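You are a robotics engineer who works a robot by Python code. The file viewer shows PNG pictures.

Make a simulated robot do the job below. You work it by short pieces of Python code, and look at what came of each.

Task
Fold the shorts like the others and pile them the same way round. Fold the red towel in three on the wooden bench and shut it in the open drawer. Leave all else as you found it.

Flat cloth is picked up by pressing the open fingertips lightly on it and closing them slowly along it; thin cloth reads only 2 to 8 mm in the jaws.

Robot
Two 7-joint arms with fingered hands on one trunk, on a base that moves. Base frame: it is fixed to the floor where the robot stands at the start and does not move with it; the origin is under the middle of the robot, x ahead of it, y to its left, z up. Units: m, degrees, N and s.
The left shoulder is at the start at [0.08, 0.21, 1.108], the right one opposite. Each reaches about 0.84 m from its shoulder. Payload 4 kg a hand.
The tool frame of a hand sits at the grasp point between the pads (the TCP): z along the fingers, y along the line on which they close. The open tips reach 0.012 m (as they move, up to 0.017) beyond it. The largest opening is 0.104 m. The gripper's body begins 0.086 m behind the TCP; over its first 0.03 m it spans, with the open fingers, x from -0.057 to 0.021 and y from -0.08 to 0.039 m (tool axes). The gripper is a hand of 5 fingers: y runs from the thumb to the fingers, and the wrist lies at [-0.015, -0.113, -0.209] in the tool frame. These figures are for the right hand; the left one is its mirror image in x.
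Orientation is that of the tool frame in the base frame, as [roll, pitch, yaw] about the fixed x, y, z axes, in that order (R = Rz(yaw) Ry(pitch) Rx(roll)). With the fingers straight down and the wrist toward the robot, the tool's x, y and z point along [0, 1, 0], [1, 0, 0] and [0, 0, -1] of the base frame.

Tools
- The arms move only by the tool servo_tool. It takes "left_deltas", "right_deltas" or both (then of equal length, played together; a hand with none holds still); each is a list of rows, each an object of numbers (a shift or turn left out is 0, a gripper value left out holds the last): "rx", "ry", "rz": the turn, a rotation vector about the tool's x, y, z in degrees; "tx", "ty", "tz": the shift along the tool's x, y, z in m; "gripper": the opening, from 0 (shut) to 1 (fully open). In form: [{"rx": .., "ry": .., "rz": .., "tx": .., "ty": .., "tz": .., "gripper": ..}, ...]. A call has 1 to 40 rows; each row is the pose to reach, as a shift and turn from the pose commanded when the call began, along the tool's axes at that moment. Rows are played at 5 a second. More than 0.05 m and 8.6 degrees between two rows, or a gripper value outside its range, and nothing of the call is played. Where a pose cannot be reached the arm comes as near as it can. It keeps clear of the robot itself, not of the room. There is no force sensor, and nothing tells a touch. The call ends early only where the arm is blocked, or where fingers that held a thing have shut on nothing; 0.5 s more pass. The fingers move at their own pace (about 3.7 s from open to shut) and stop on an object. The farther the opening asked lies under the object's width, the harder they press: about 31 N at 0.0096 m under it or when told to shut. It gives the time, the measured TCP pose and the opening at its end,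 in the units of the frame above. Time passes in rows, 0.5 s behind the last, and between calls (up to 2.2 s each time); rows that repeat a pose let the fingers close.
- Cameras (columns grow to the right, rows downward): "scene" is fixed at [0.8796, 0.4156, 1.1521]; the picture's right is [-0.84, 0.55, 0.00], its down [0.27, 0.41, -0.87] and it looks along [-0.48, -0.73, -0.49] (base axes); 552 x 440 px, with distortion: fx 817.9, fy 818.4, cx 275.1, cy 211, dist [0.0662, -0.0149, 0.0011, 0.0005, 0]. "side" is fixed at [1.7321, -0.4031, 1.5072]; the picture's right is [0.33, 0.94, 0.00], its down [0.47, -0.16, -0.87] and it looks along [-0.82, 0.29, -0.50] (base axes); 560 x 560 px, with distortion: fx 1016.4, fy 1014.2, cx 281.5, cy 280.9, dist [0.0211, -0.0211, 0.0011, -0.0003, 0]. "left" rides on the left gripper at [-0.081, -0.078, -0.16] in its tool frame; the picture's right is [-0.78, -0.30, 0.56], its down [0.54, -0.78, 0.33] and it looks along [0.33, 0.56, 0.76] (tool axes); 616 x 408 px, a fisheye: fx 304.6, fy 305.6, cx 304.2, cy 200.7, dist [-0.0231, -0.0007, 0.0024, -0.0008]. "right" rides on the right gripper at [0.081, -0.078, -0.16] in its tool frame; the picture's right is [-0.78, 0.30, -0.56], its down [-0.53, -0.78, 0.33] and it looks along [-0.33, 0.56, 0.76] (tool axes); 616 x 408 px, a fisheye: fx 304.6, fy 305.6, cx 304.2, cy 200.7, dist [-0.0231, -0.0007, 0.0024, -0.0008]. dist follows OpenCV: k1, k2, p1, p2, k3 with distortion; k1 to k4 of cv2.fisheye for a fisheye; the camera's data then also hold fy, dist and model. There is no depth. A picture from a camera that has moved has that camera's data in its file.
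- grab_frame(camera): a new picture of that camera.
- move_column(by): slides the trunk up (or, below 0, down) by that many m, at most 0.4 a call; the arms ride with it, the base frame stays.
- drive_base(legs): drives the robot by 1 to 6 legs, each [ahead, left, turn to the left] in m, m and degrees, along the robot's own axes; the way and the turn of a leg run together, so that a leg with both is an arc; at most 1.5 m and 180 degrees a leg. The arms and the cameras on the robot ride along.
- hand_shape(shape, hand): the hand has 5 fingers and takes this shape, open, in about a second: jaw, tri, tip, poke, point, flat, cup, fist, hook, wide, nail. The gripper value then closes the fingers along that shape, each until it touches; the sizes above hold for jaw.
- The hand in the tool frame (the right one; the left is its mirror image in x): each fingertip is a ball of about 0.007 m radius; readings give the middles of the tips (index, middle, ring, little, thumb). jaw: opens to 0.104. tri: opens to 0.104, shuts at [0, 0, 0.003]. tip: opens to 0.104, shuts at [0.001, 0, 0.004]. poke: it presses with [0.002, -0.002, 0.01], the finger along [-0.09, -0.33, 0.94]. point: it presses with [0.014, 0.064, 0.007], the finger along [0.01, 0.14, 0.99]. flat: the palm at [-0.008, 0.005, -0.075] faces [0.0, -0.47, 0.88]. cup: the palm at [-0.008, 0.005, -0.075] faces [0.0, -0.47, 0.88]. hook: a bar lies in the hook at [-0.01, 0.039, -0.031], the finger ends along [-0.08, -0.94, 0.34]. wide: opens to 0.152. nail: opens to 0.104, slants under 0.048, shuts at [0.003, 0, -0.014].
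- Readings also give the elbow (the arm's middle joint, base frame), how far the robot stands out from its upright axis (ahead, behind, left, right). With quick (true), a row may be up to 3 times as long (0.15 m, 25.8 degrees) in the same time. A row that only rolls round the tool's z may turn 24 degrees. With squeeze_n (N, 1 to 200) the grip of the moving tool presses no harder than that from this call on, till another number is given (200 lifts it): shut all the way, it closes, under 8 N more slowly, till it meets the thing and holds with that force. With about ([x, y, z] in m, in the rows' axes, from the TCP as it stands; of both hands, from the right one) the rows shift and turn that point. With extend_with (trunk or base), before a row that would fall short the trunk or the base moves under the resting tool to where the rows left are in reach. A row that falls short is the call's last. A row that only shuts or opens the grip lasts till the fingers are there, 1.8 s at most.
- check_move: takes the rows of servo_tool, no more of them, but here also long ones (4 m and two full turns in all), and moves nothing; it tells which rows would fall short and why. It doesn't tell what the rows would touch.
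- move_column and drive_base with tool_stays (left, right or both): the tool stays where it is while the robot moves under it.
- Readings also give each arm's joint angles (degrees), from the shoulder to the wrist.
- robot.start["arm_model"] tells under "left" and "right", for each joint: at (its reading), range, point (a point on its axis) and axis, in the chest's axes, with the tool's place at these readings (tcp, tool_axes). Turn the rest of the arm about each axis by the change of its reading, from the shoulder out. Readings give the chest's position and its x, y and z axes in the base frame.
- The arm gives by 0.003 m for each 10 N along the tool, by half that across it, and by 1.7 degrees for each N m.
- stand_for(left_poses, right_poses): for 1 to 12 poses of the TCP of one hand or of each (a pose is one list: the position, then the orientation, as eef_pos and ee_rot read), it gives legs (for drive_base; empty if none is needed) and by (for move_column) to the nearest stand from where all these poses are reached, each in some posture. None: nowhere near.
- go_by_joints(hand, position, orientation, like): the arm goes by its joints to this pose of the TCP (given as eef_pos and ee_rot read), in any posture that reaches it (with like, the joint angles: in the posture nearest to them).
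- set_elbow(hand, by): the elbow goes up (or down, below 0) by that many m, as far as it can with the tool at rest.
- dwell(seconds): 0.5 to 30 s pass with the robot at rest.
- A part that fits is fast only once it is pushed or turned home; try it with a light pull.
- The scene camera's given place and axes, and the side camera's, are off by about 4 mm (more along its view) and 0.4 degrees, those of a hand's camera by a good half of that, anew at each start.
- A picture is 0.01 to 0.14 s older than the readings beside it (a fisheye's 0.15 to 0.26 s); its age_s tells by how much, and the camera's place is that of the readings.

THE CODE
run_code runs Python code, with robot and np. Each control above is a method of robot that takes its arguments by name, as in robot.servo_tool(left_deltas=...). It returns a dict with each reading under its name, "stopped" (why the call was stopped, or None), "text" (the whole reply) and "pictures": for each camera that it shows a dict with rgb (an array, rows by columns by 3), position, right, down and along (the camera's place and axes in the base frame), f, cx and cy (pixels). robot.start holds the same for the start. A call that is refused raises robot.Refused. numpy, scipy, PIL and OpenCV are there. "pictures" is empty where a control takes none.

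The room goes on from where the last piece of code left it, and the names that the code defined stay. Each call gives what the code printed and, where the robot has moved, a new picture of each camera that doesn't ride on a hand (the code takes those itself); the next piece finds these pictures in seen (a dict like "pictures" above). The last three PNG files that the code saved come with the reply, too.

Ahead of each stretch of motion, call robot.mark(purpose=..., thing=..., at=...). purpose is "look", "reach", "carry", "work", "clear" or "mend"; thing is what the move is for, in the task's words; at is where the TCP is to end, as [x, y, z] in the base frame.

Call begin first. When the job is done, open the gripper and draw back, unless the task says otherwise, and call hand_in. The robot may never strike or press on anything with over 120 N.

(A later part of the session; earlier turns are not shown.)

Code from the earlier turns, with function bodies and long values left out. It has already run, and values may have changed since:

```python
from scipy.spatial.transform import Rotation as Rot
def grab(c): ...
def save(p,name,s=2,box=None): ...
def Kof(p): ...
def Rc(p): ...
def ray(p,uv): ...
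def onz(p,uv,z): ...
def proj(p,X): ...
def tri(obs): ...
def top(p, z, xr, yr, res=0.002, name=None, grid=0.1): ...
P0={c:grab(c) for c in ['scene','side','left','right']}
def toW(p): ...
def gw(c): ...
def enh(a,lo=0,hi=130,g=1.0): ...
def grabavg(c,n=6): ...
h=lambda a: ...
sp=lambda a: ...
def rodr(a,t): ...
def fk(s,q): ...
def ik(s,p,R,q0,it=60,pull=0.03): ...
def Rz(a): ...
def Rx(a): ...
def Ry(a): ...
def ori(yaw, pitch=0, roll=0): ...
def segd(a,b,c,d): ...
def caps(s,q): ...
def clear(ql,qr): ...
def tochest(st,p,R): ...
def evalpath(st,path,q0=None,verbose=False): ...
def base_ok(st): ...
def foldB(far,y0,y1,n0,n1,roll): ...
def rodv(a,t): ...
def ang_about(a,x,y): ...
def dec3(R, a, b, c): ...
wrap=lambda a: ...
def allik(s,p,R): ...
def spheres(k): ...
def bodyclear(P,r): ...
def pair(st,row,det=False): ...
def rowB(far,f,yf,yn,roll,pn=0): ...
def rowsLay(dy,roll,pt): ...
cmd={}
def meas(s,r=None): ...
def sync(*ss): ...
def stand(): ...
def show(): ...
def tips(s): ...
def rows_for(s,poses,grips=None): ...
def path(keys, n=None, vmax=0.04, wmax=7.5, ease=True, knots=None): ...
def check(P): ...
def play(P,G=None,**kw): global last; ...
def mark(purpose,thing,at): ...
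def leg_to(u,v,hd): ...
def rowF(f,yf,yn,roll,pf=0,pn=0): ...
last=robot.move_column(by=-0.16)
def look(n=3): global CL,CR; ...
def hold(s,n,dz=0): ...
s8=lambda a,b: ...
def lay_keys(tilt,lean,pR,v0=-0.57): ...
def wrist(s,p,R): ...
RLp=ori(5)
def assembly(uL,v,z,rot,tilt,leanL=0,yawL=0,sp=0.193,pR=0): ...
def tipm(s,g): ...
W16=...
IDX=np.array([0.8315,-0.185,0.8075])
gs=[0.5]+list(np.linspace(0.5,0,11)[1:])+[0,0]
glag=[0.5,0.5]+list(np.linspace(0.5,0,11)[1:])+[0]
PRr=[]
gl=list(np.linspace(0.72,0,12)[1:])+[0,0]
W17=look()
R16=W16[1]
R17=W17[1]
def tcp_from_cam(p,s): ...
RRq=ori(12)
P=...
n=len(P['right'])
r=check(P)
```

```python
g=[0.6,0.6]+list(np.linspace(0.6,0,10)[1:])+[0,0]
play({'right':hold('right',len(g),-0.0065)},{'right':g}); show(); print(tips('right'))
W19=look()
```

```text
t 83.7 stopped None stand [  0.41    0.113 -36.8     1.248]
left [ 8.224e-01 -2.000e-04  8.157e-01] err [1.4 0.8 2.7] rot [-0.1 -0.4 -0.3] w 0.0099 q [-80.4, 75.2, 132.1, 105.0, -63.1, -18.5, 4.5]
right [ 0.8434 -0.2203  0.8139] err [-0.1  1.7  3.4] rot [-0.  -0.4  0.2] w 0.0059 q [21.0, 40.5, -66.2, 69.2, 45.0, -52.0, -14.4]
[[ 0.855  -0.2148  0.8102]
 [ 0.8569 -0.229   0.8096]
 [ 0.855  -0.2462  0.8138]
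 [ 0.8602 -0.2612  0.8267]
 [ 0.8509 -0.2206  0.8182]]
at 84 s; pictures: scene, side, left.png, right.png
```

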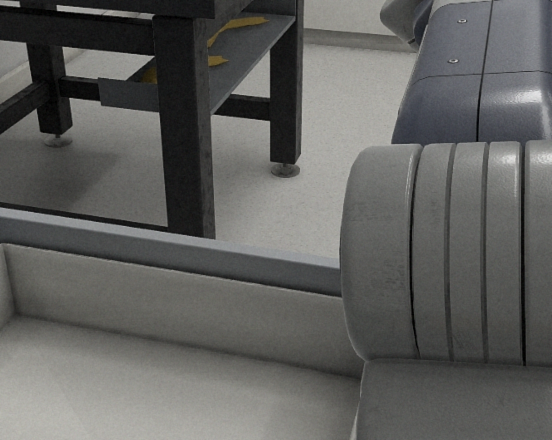

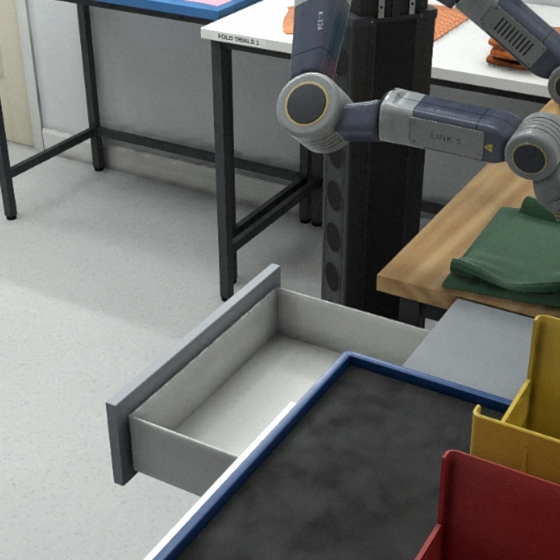

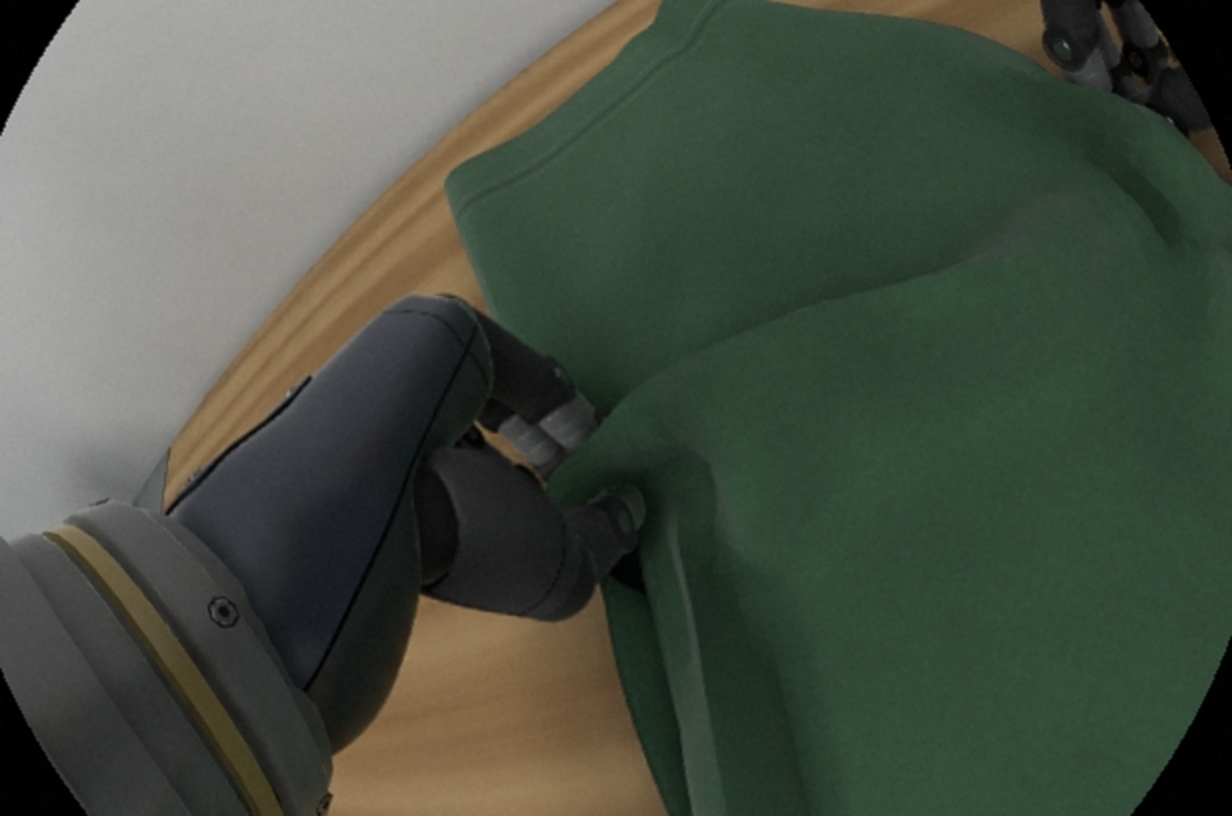

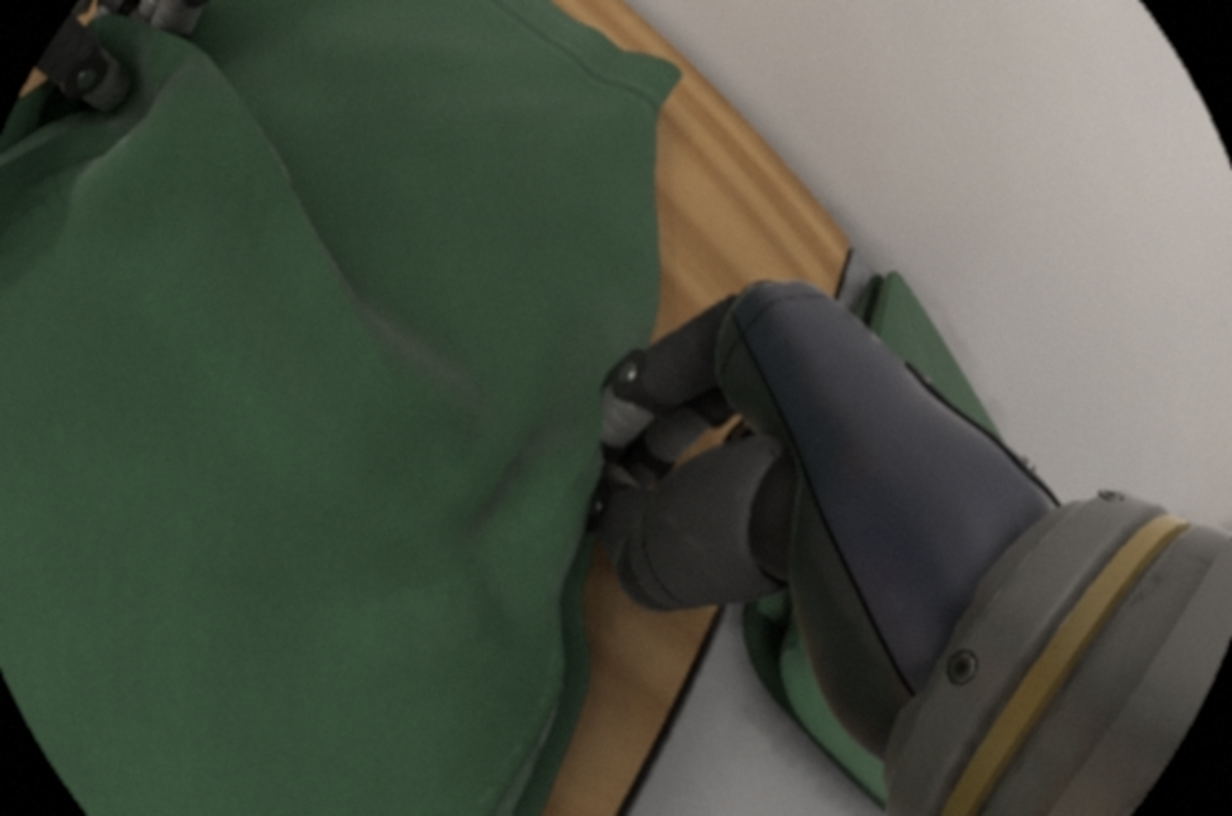

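```python
mark('carry','the shorts',[1.09,-0.33,0.865])
play(path({'left':[(cmd['left'][0]+[0,-0.002,0.06],RLp)],'right':[(cmd['right'][0]+[0,0,0.062],RRq)]},n=5)); show(); print(last['right_fingertips'])
W20=look()
```

```text
t 85.7 stopped None stand [  0.41    0.113 -36.805   1.247]
left [ 0.8213 -0.0019  0.8726] err [ 0.3  1.1 -0.4] rot [-0.   0.1 -0.2] w 0.0096 q [-81.1, 84.5, 127.1, 112.9, -70.3, -21.9, 3.7]
right [ 0.8431 -0.2224  0.8728] err [-0.4 -0.4  0.3] rot [-0.1 -0.1  0.1] w 0.0 q [21.8, 44.3, -63.8, 76.8, 45.1, -61.1, -10.0]
[[0.0057, 0.0062, 0.0042], [-0.0122, 0.0111, 0.0041], [-0.0281, 0.0027, 0.0014], [-0.043, 0.0045, -0.0125], [-0.003, 0.0088, -0.0038]]
at 86 s; pictures: scene, side, left.png, right.png
```

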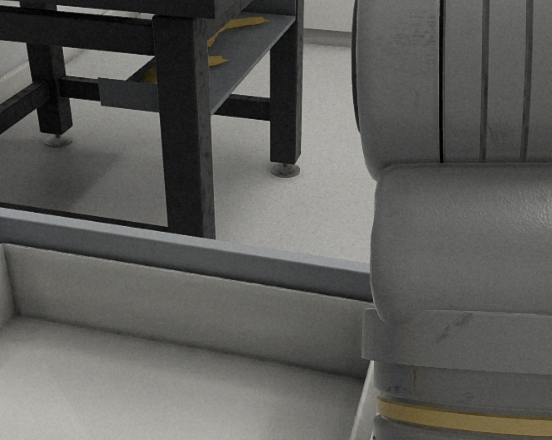

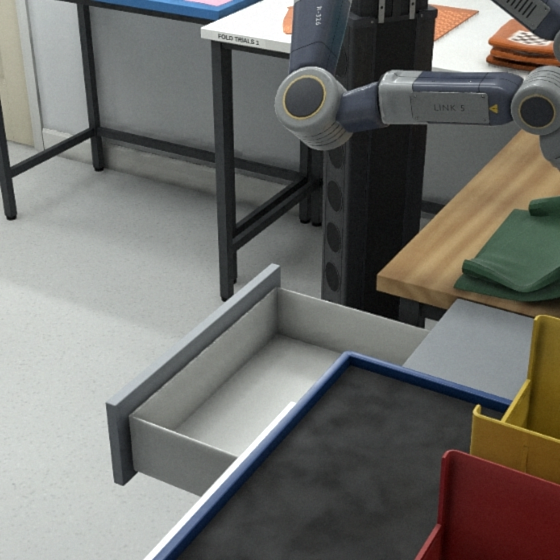

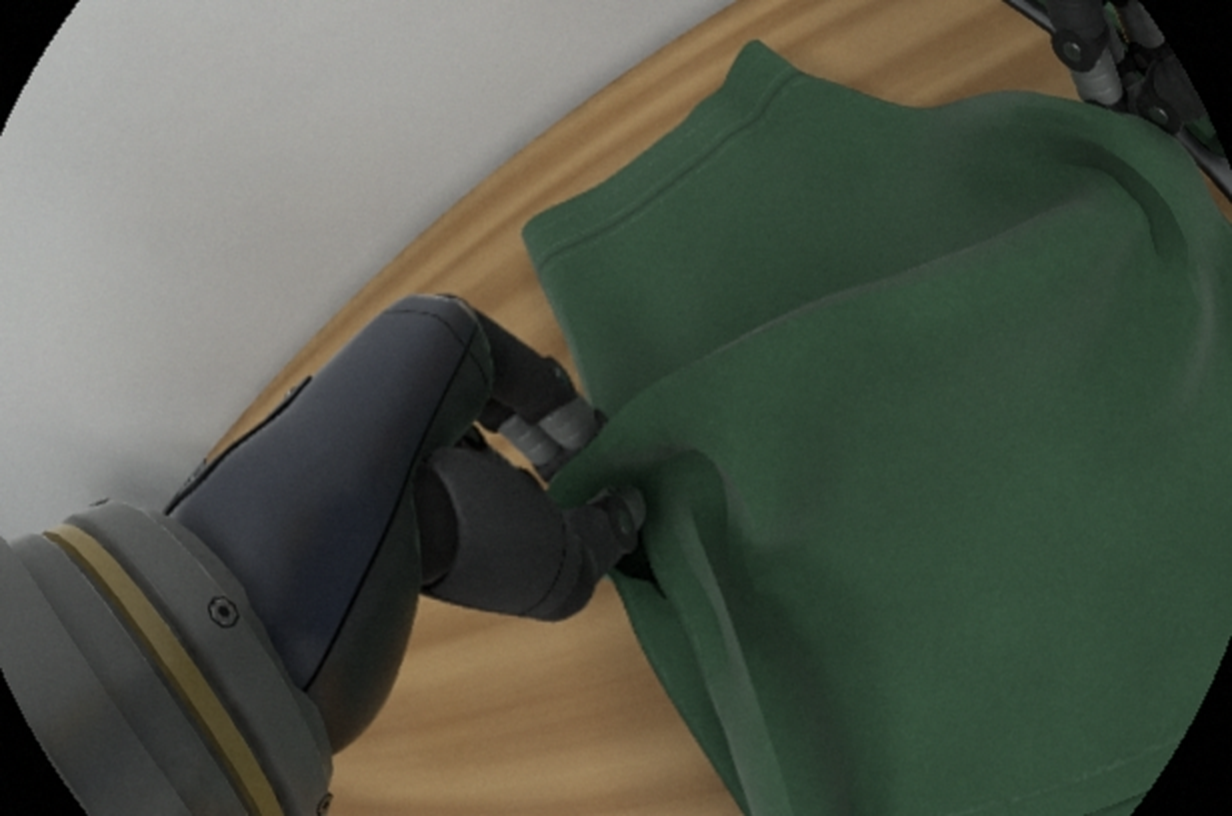

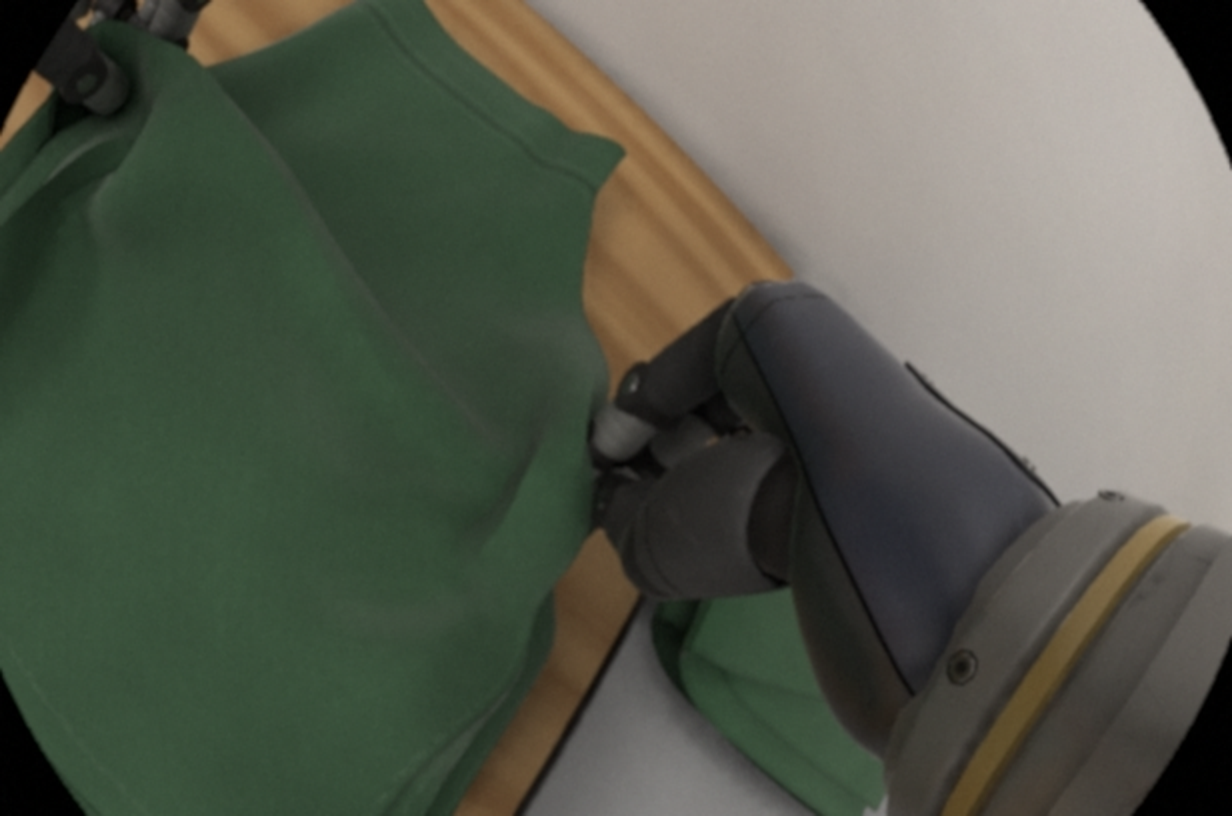

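```python
S20=grabavg('side',4)
save(enh(S20['rgb'],0,170),'a.png',8,(425,160,560,310))
save(enh(W20[1]['rgb'],5,100),'b.png',7,(230,150,380,310))
# rigid assembly about the crest
C0=(cmd['left'][0]+cmd['right'][0])/2
OFF={s:cmd[s][0]-C0 for s in cmd}; RA={s:cmd[s][1] for s in cmd}
d=OFF['left']-OFF['right']; A0=np.degrees(np.arctan2(d[1],d[0])); print(A0,np.linalg.norm(d))
def asm(c,ang,tilt=0,leanL=0,leanR=0,yawL=0,yawR=0):
    # ang: heading of the crest (right hand -> left hand); tilt about the crest, >0 fingers toward the waist side; lean>0: fingers point toward the left hand's end
    F=Rz(ang); out={}
    for s,ln,yw in (('left',leanL,yawL),('right',leanR,yawR)):
        out[s]=(np.array(c)+Rz(ang-A0)@OFF[s],F@Ry(-ln)@Rx(-tilt)@Rz(-A0+yw)@RA[s])
    return out
def keys(*ks): return {s:[k[s] for k in ks] for s in ks[0]}
st=stand(); st2=(0.478,0.055,-66,1.22)
for k in [asm([0.835,-0.115,1.0],A0),asm([0.85,-0.13,1.12],A0-10),asm([0.87,-0.15,1.15],A0-25),asm([0.9,-0.17,1.16],A0-40,10,5,10)]: print(pair(st,k,True))
for o in [(40,15,15),(40,15,25),(50,18,25),(30,15,25)]:
    print(o,[pair(st2,asm([0.98,v,z],0,*o),True)[:4] for v,z in [(-0.57,1.10),(-0.515,1.02),(-0.33,0.865)]])
```

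```text
95.86597114172652 0.22015335564101673
(np.float64(0.013), np.float64(0.013), np.float64(0.264), np.float64(0.426), array([-85.,  47.,  72., 120., -69., -88.,  20.]), array([  12.,  117., -139.,   82.,  -35.,   17.,  164.]))
(np.float64(0.013), np.float64(0.013), np.float64(0.287), np.float64(0.422), array([ -60.,   64.,   47.,  115.,  -74., -102.,   -5.]), array([   1.,   62.,  -24.,   83.,   34., -102.,   -2.]))
(np.float64(0.013), np.float64(0.013), np.float64(0.328), np.float64(0.415), array([ -48.,   70.,   44.,  106.,  -62., -104.,  -19.]), array([   1.,   66.,  -24.,   85.,   27., -107.,   11.]))
(np.float64(0.029), np.float64(0.029), np.float64(0.349), np.float64(0.373), array([-43.,  70.,  46., 101., -47., -94., -32.]), array([   4.,   60.,  -27.,   96.,   20., -100.,   29.]))
(40, 15, 15) [(np.float64(0.025), np.float64(0.025), np.float64(0.567), np.float64(0.562)), (np.float64(0.025), np.float64(0.025), np.float64(0.539), np.float64(0.552)), (np.float64(0.025), np.float64(0.025), np.float64(0.498), np.float64(0.574))]
(40, 15, 25) [(np.float64(0.042), np.float64(0.042), np.float64(0.567), np.float64(0.552)), (np.float64(0.042), np.float64(0.042), np.float64(0.539), np.float64(0.543)), (np.float64(0.042), np.float64(0.042), np.float64(0.498), np.float64(0.567))]
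(50, 18, 25) [(np.float64(0.039), np.float64(0.039), np.float64(0.567), np.float64(0.566)), (np.float64(0.039), np.float64(0.039), np.float64(0.545), np.float64(0.563)), (-1, 'right')]
(30, 15, 25) [(np.float64(0.039), np.float64(0.047), np.float64(0.574), np.float64(0.545)), (np.float64(0.047), np.float64(0.047), np.float64(0.539), np.float64(0.529)), (np.float64(0.047), np.float64(0.047), np.float64(0.48), np.float64(0.538))]
at 86 s; pictures: a.png, b.png
```

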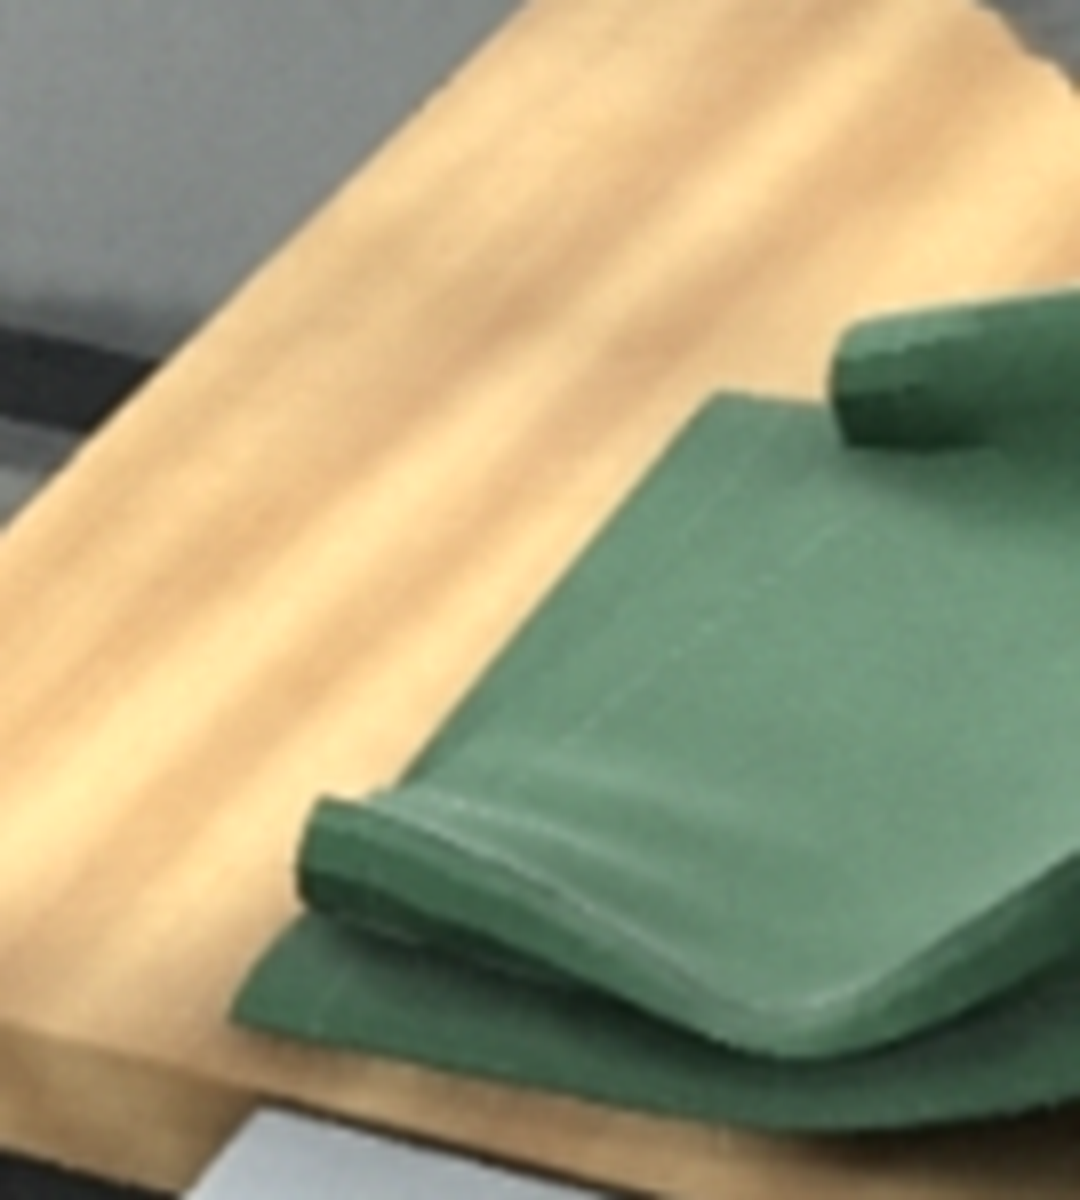

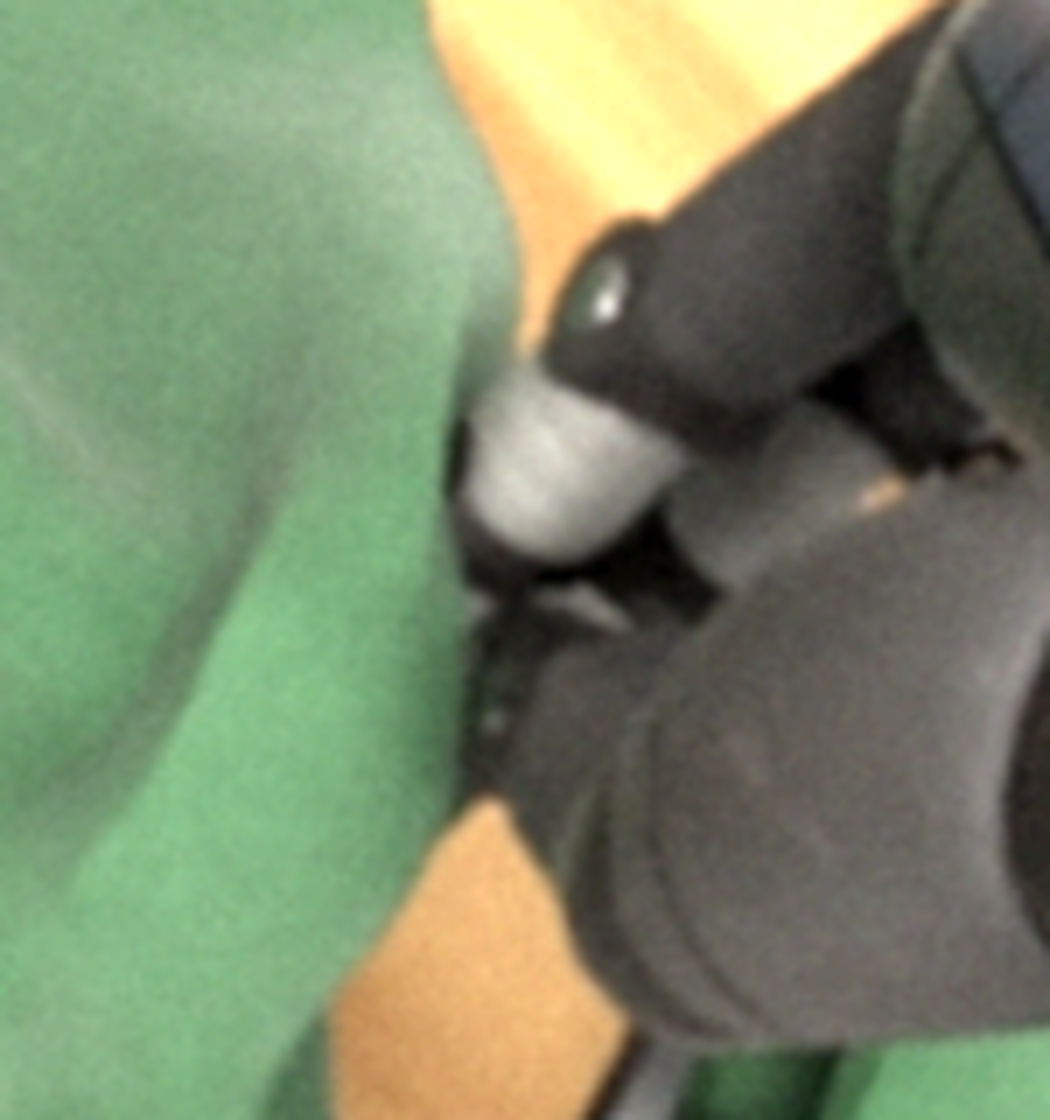

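```python
K1=keys(asm([0.838,-0.115,1.0],A0,0,0,4),asm([0.855,-0.13,1.11],A0-12,0,2,8),asm([0.9,-0.17,1.16],A0-40,8,6,14))
P=path(K1,vmax=0.025,wmax=5); print(len(P['left'])); r=check(P)
if 'every row' in r['text']:
    play(P); show(); W21=look()
```

```text
19
every row is in reach
left fingertips at the last pose, as now bent (base frame): [[0.794, 0.57, 1.158], [0.789, 0.584, 1.159], [0.783, 0.6, 1.164], [0.782, 0.613, 1.177], [0.779, 0.569, 1.161]]
right fingertips at the last pose, as now bent (base frame): [[0.809, 0.359, 1.158], [0.818, 0.342, 1.154], [0.813, 0.325, 1.153], [0.817, 0.308, 1.162], [0.813, 0.349, 1.164]]
t 90.1 stopped None stand [  0.41    0.113 -36.8     1.247]
left [ 0.9629 -0.0772  1.1594] err [ 1.2  1.7 -0.9] rot [-0.2 -0.  -0.1] w 0.005 q [-57.8, 97.1, 73.1, 101.6, -72.3, -69.0, -48.7]
right [ 0.8376 -0.2609  1.1603] err [-0.7  0.2  0.6] rot [-0.1 -0.  -0.2] w 0.0003 q [20.4, 70.7, -47.8, 96.9, 41.2, -91.5, 46.6]
at 92 s; pictures: scene, side, left.png, right.png
```

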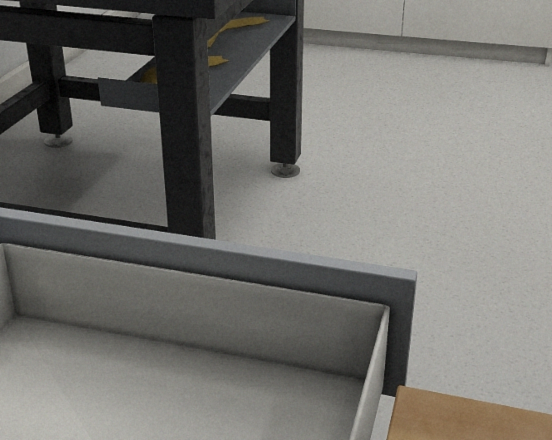

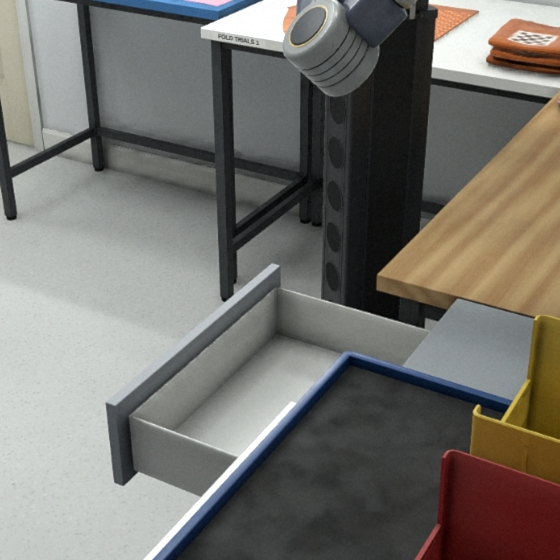

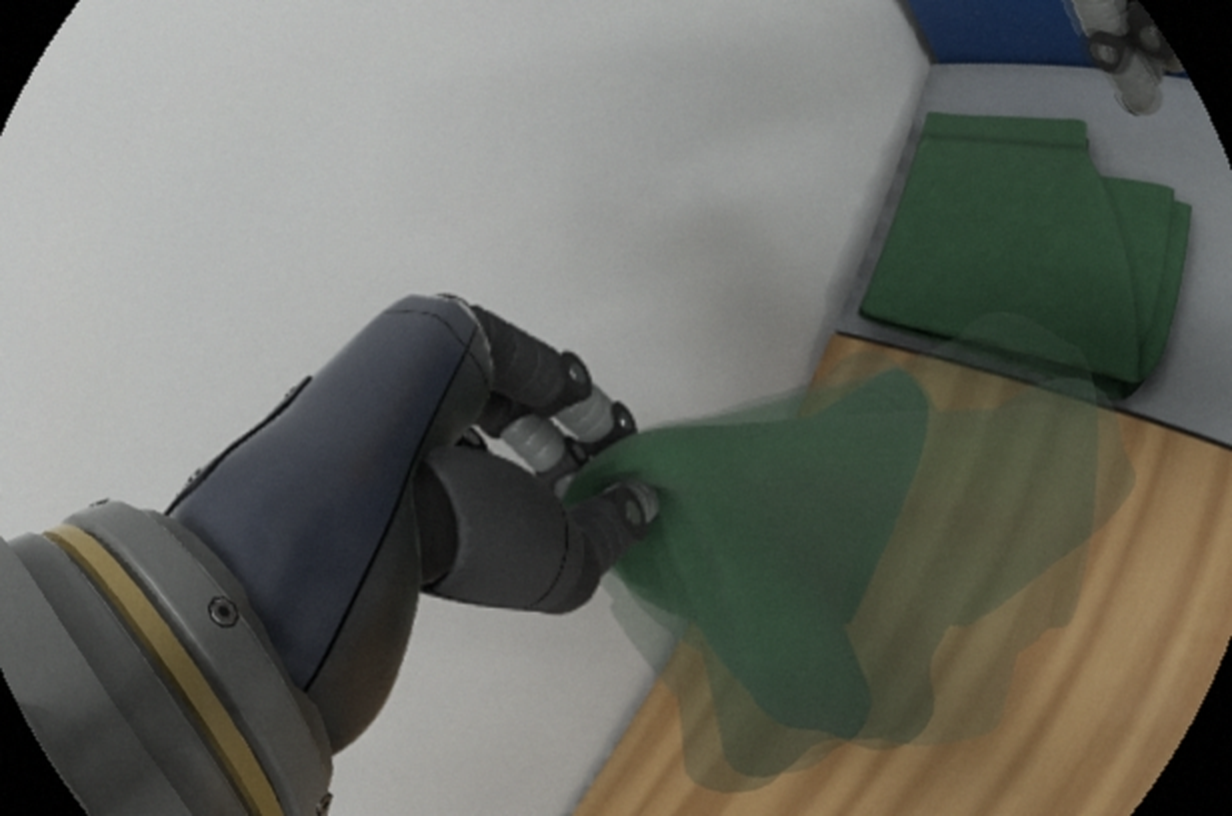

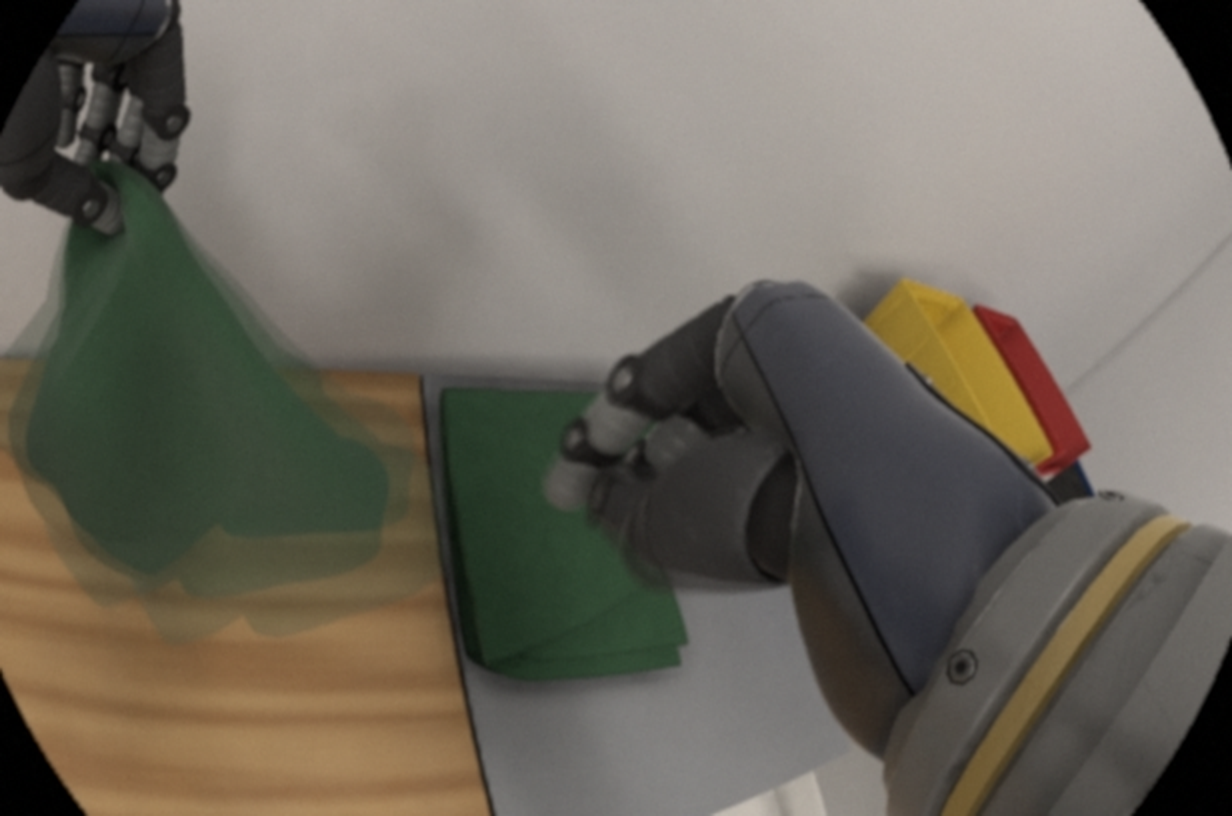

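```python
W21=look(2); L21,R21=W21
save(enh(L21['rgb'],5,120),'a.png',4,(270,150,570,408)); save(enh(R21['rgb'],5,120),'b.png',4,(0,50,260,350))
```

```text
at 96 s; pictures: right.png, a.png, b.png
```

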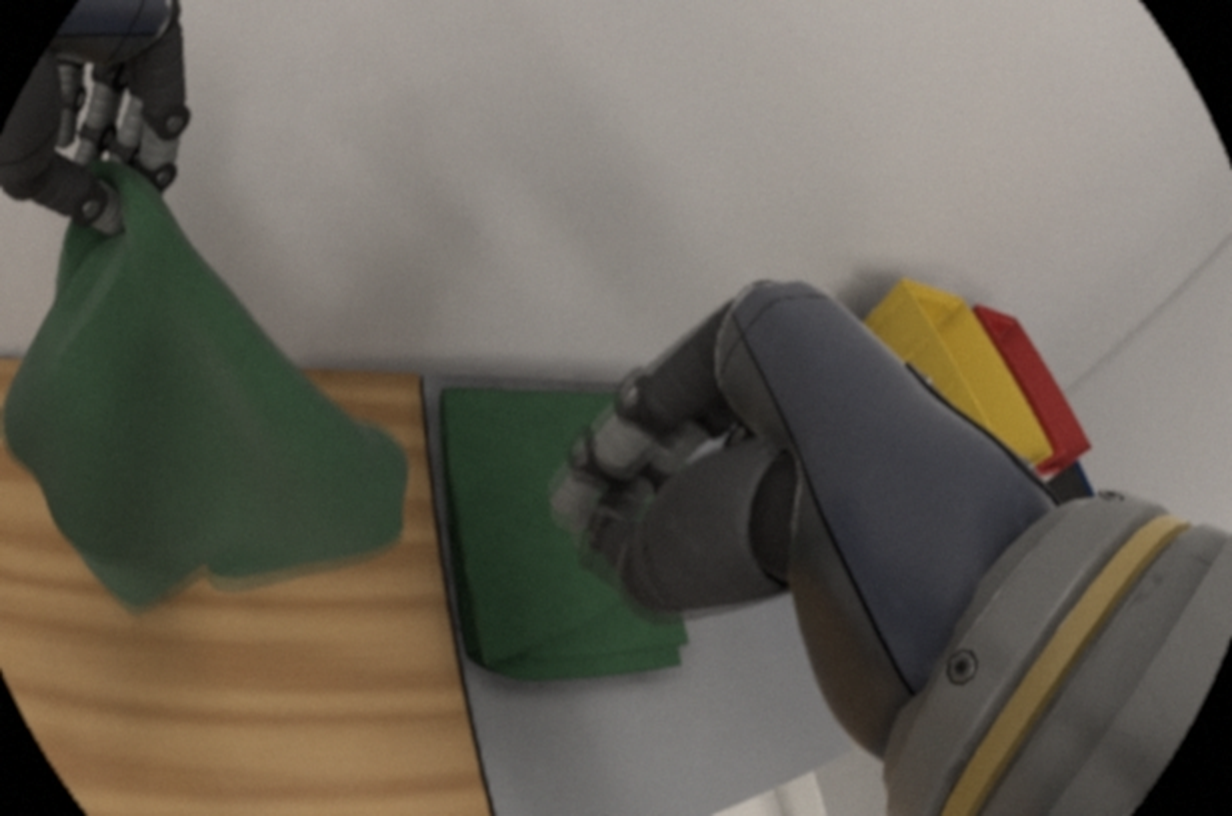

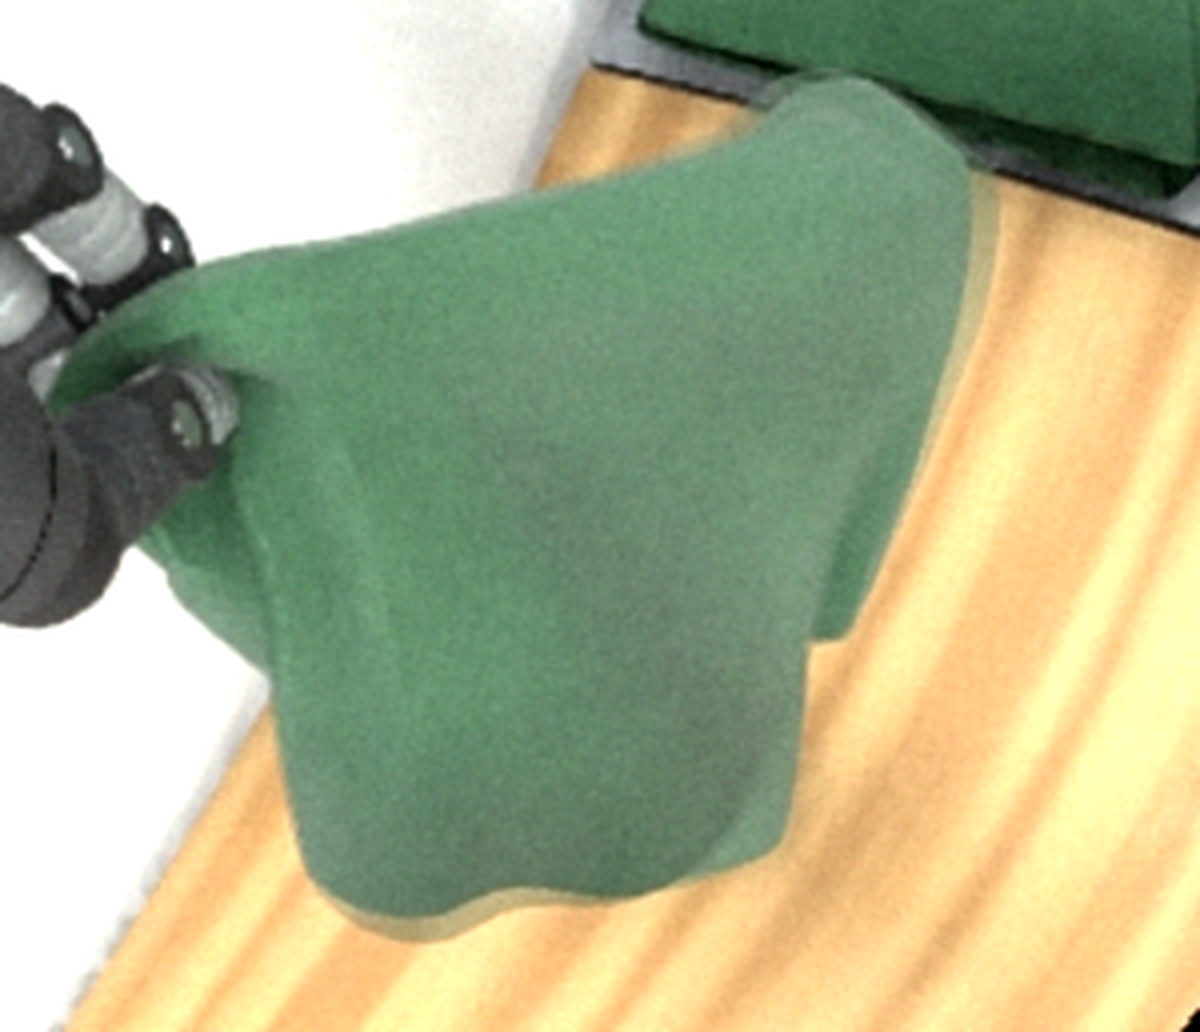

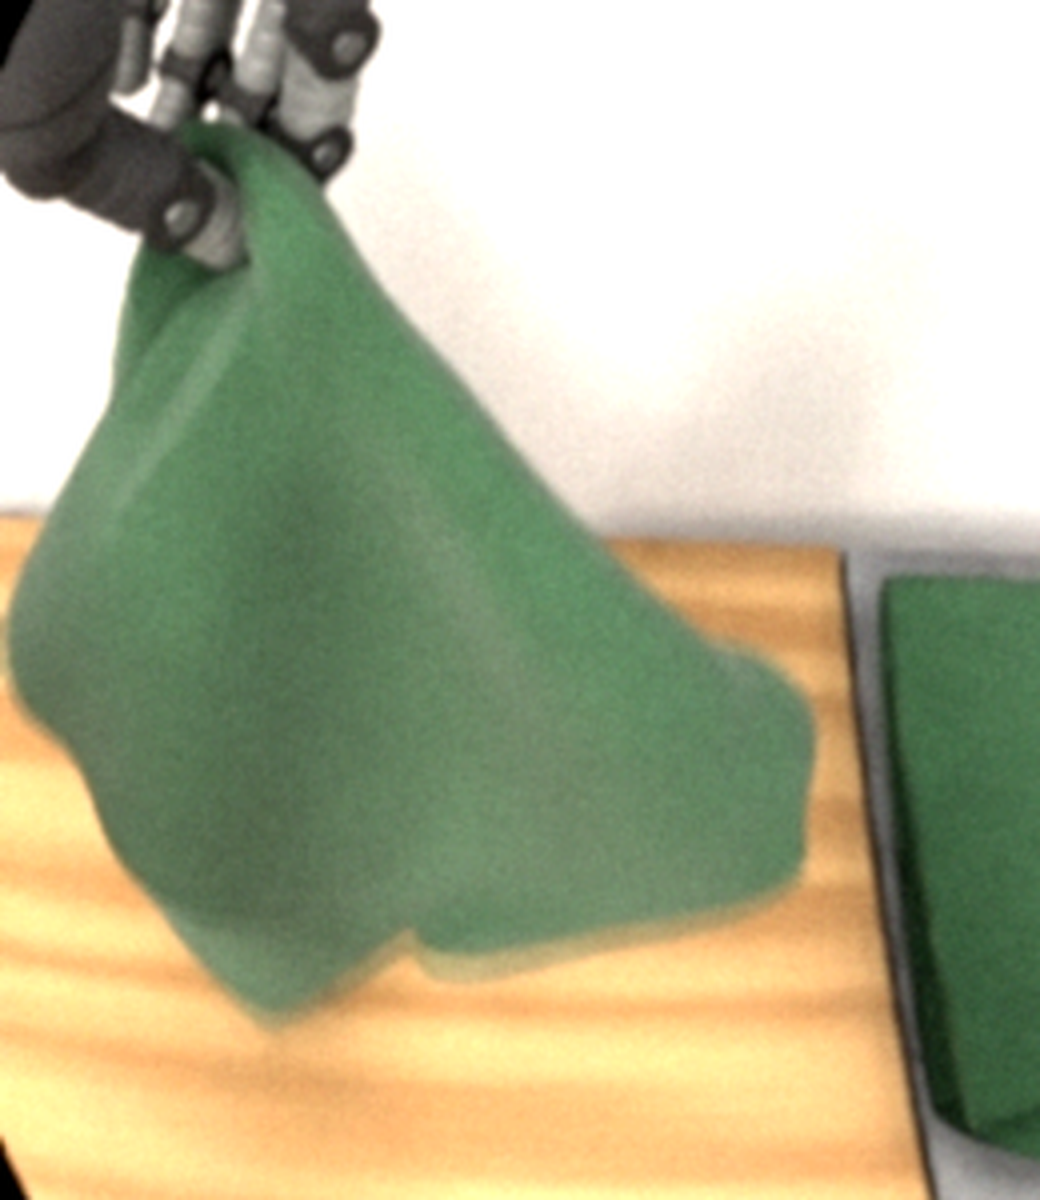

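```python
L21=gw('left'); R21=gw('right')
save(enh(L21['rgb'],5,120),'a.png',4,(270,150,570,408)); save(enh(R21['rgb'],5,120),'b.png',4,(0,50,260,350))
print(L21['position'],R21['position'])
```

```text
[ 0.82511138 -0.09887379  1.2969    ] [ 0.76860443 -0.17296566  1.3202    ]
at 99 s; pictures: a.png, b.png
```

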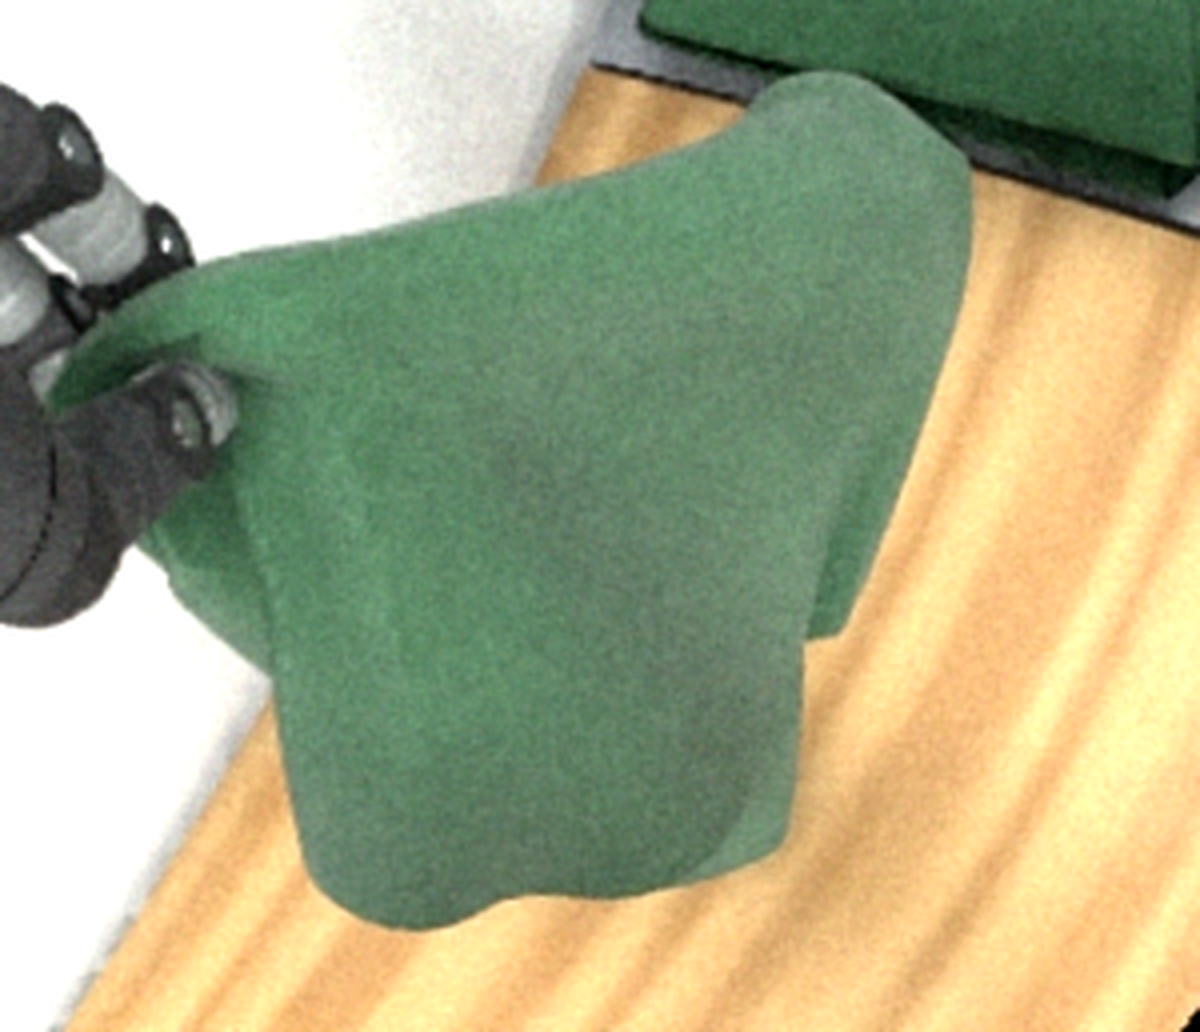

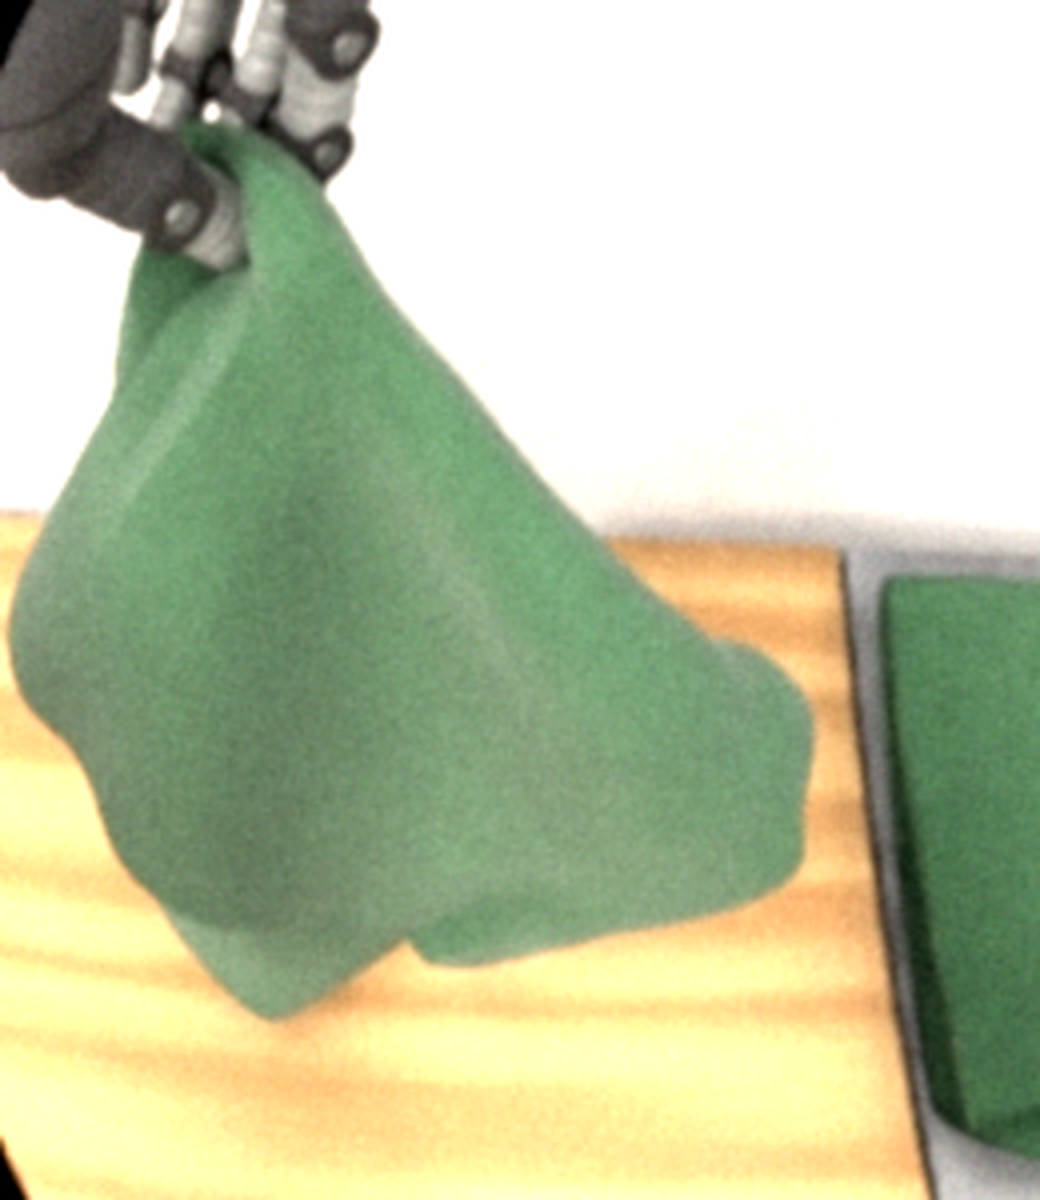

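```python
a4=lambda x,y:(270+x/4-.375,150+y/4-.375); b4=lambda x,y:(x/4-.375,50+y/4-.375)
for n,a,b in [('nose corner',(967,162),(803,872)),('nose tip',(850,75),(808,705)),('nose far',(760,100),(735,643)),('hem corner',(785,845),(275,1020)),('corner2',(845,635),(440,963)),('leg bulge',(420,930),(12,640)),('leg kink',(505,900),(68,745)),('crest mid',(540,190),(560,505))]:
    X,e=tri([(L21,a4(*a)),(R21,b4(*b))]); print(n,X,e,round(np.linalg.norm(X-cmd['left'][0]),3))
print(cmd['left'][0])
```

```text
nose corner [ 0.9102 -0.2286  0.9696] [0.0017, 0.0017] 0.248
nose tip [ 0.9373 -0.2248  1.0205] [0.0043, 0.0043] 0.204
nose far [ 0.9505 -0.2044  1.035 ] [0.0018, 0.0018] 0.178
hem corner [ 0.8959 -0.0213  0.8464] [0.0019, 0.0019] 0.326
corner2 [ 0.9104 -0.0977  0.8776] [0.0033, 0.0033] 0.288
leg bulge [ 0.911  -0.0135  1.0857] [0.0029, 0.0029] 0.111
leg kink [ 0.9168 -0.0074  1.0294] [0.0, 0.0] 0.156
crest mid [ 0.9755 -0.1556  1.0661] [0.0023, 0.0023] 0.122
[ 0.96176724 -0.07888677  1.16025   ]
at 99 s; pictures: none, as the robot has not moved
```

```python
def rhand(ang,lean,tilt=0): return Rz(ang)@Ry(-lean)@Rx(-tilt)@ori(-90)
Rn=rhand(72,65); N0=np.array([0.925,-0.222,1.0]); pre=N0-0.11*Rn[:,2]; print(pre,Rn.round(2))
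mark('mend','the shorts',N0)
P=path({'right':[([0.86,-0.31,1.11],rhand(63,42)),(pre,Rn)]}); print(len(P['right'])); r=check(P)
print(pair(stand(),{'left':cmd['left'],'right':(N0,Rn)},True))
if 'every row' in r['text']:
    play(P,{'right':1.0}); show(); W22=look(1)
```

```text
[ 0.8941929  -0.31681449  1.04648801] [[ 0.13  0.95  0.28]
 [ 0.4  -0.31  0.86]
 [ 0.91  0.   -0.42]]
10
every row is in reach
right fingertips at the last pose, as now bent (base frame): [[0.884, 0.353, 1.051], [0.886, 0.346, 1.035], [0.891, 0.337, 1.021], [0.9, 0.322, 1.014], [0.873, 0.339, 1.04]]
(np.float64(0.113), np.float64(0.206), np.float64(0.358), np.float64(0.522), array([ 42.,  96., -73.,  99.,  58., -86.,  54.]), array([  4.,  45., -15.,  52.,  76., -65.,   1.]))
t 102.3 stopped None stand [  0.41    0.113 -36.805   1.246]
left [ 0.9621 -0.0778  1.1591] err [ 0.3  1.1 -1.2] rot [-0.2 -0.  -0.1] w 0.005 q [-57.9, 97.2, 73.0, 101.8, -72.3, -69.1, -48.7]
right [ 0.8937 -0.3175  1.0459] err [-0.5 -0.7 -0.6] rot [ 0.2 -0.1  0.1] w 0.1033 q [17.2, 54.9, -25.1, 46.9, 86.9, -72.6, 0.3]
at 102 s; pictures: scene, side, left.png, right.png
```

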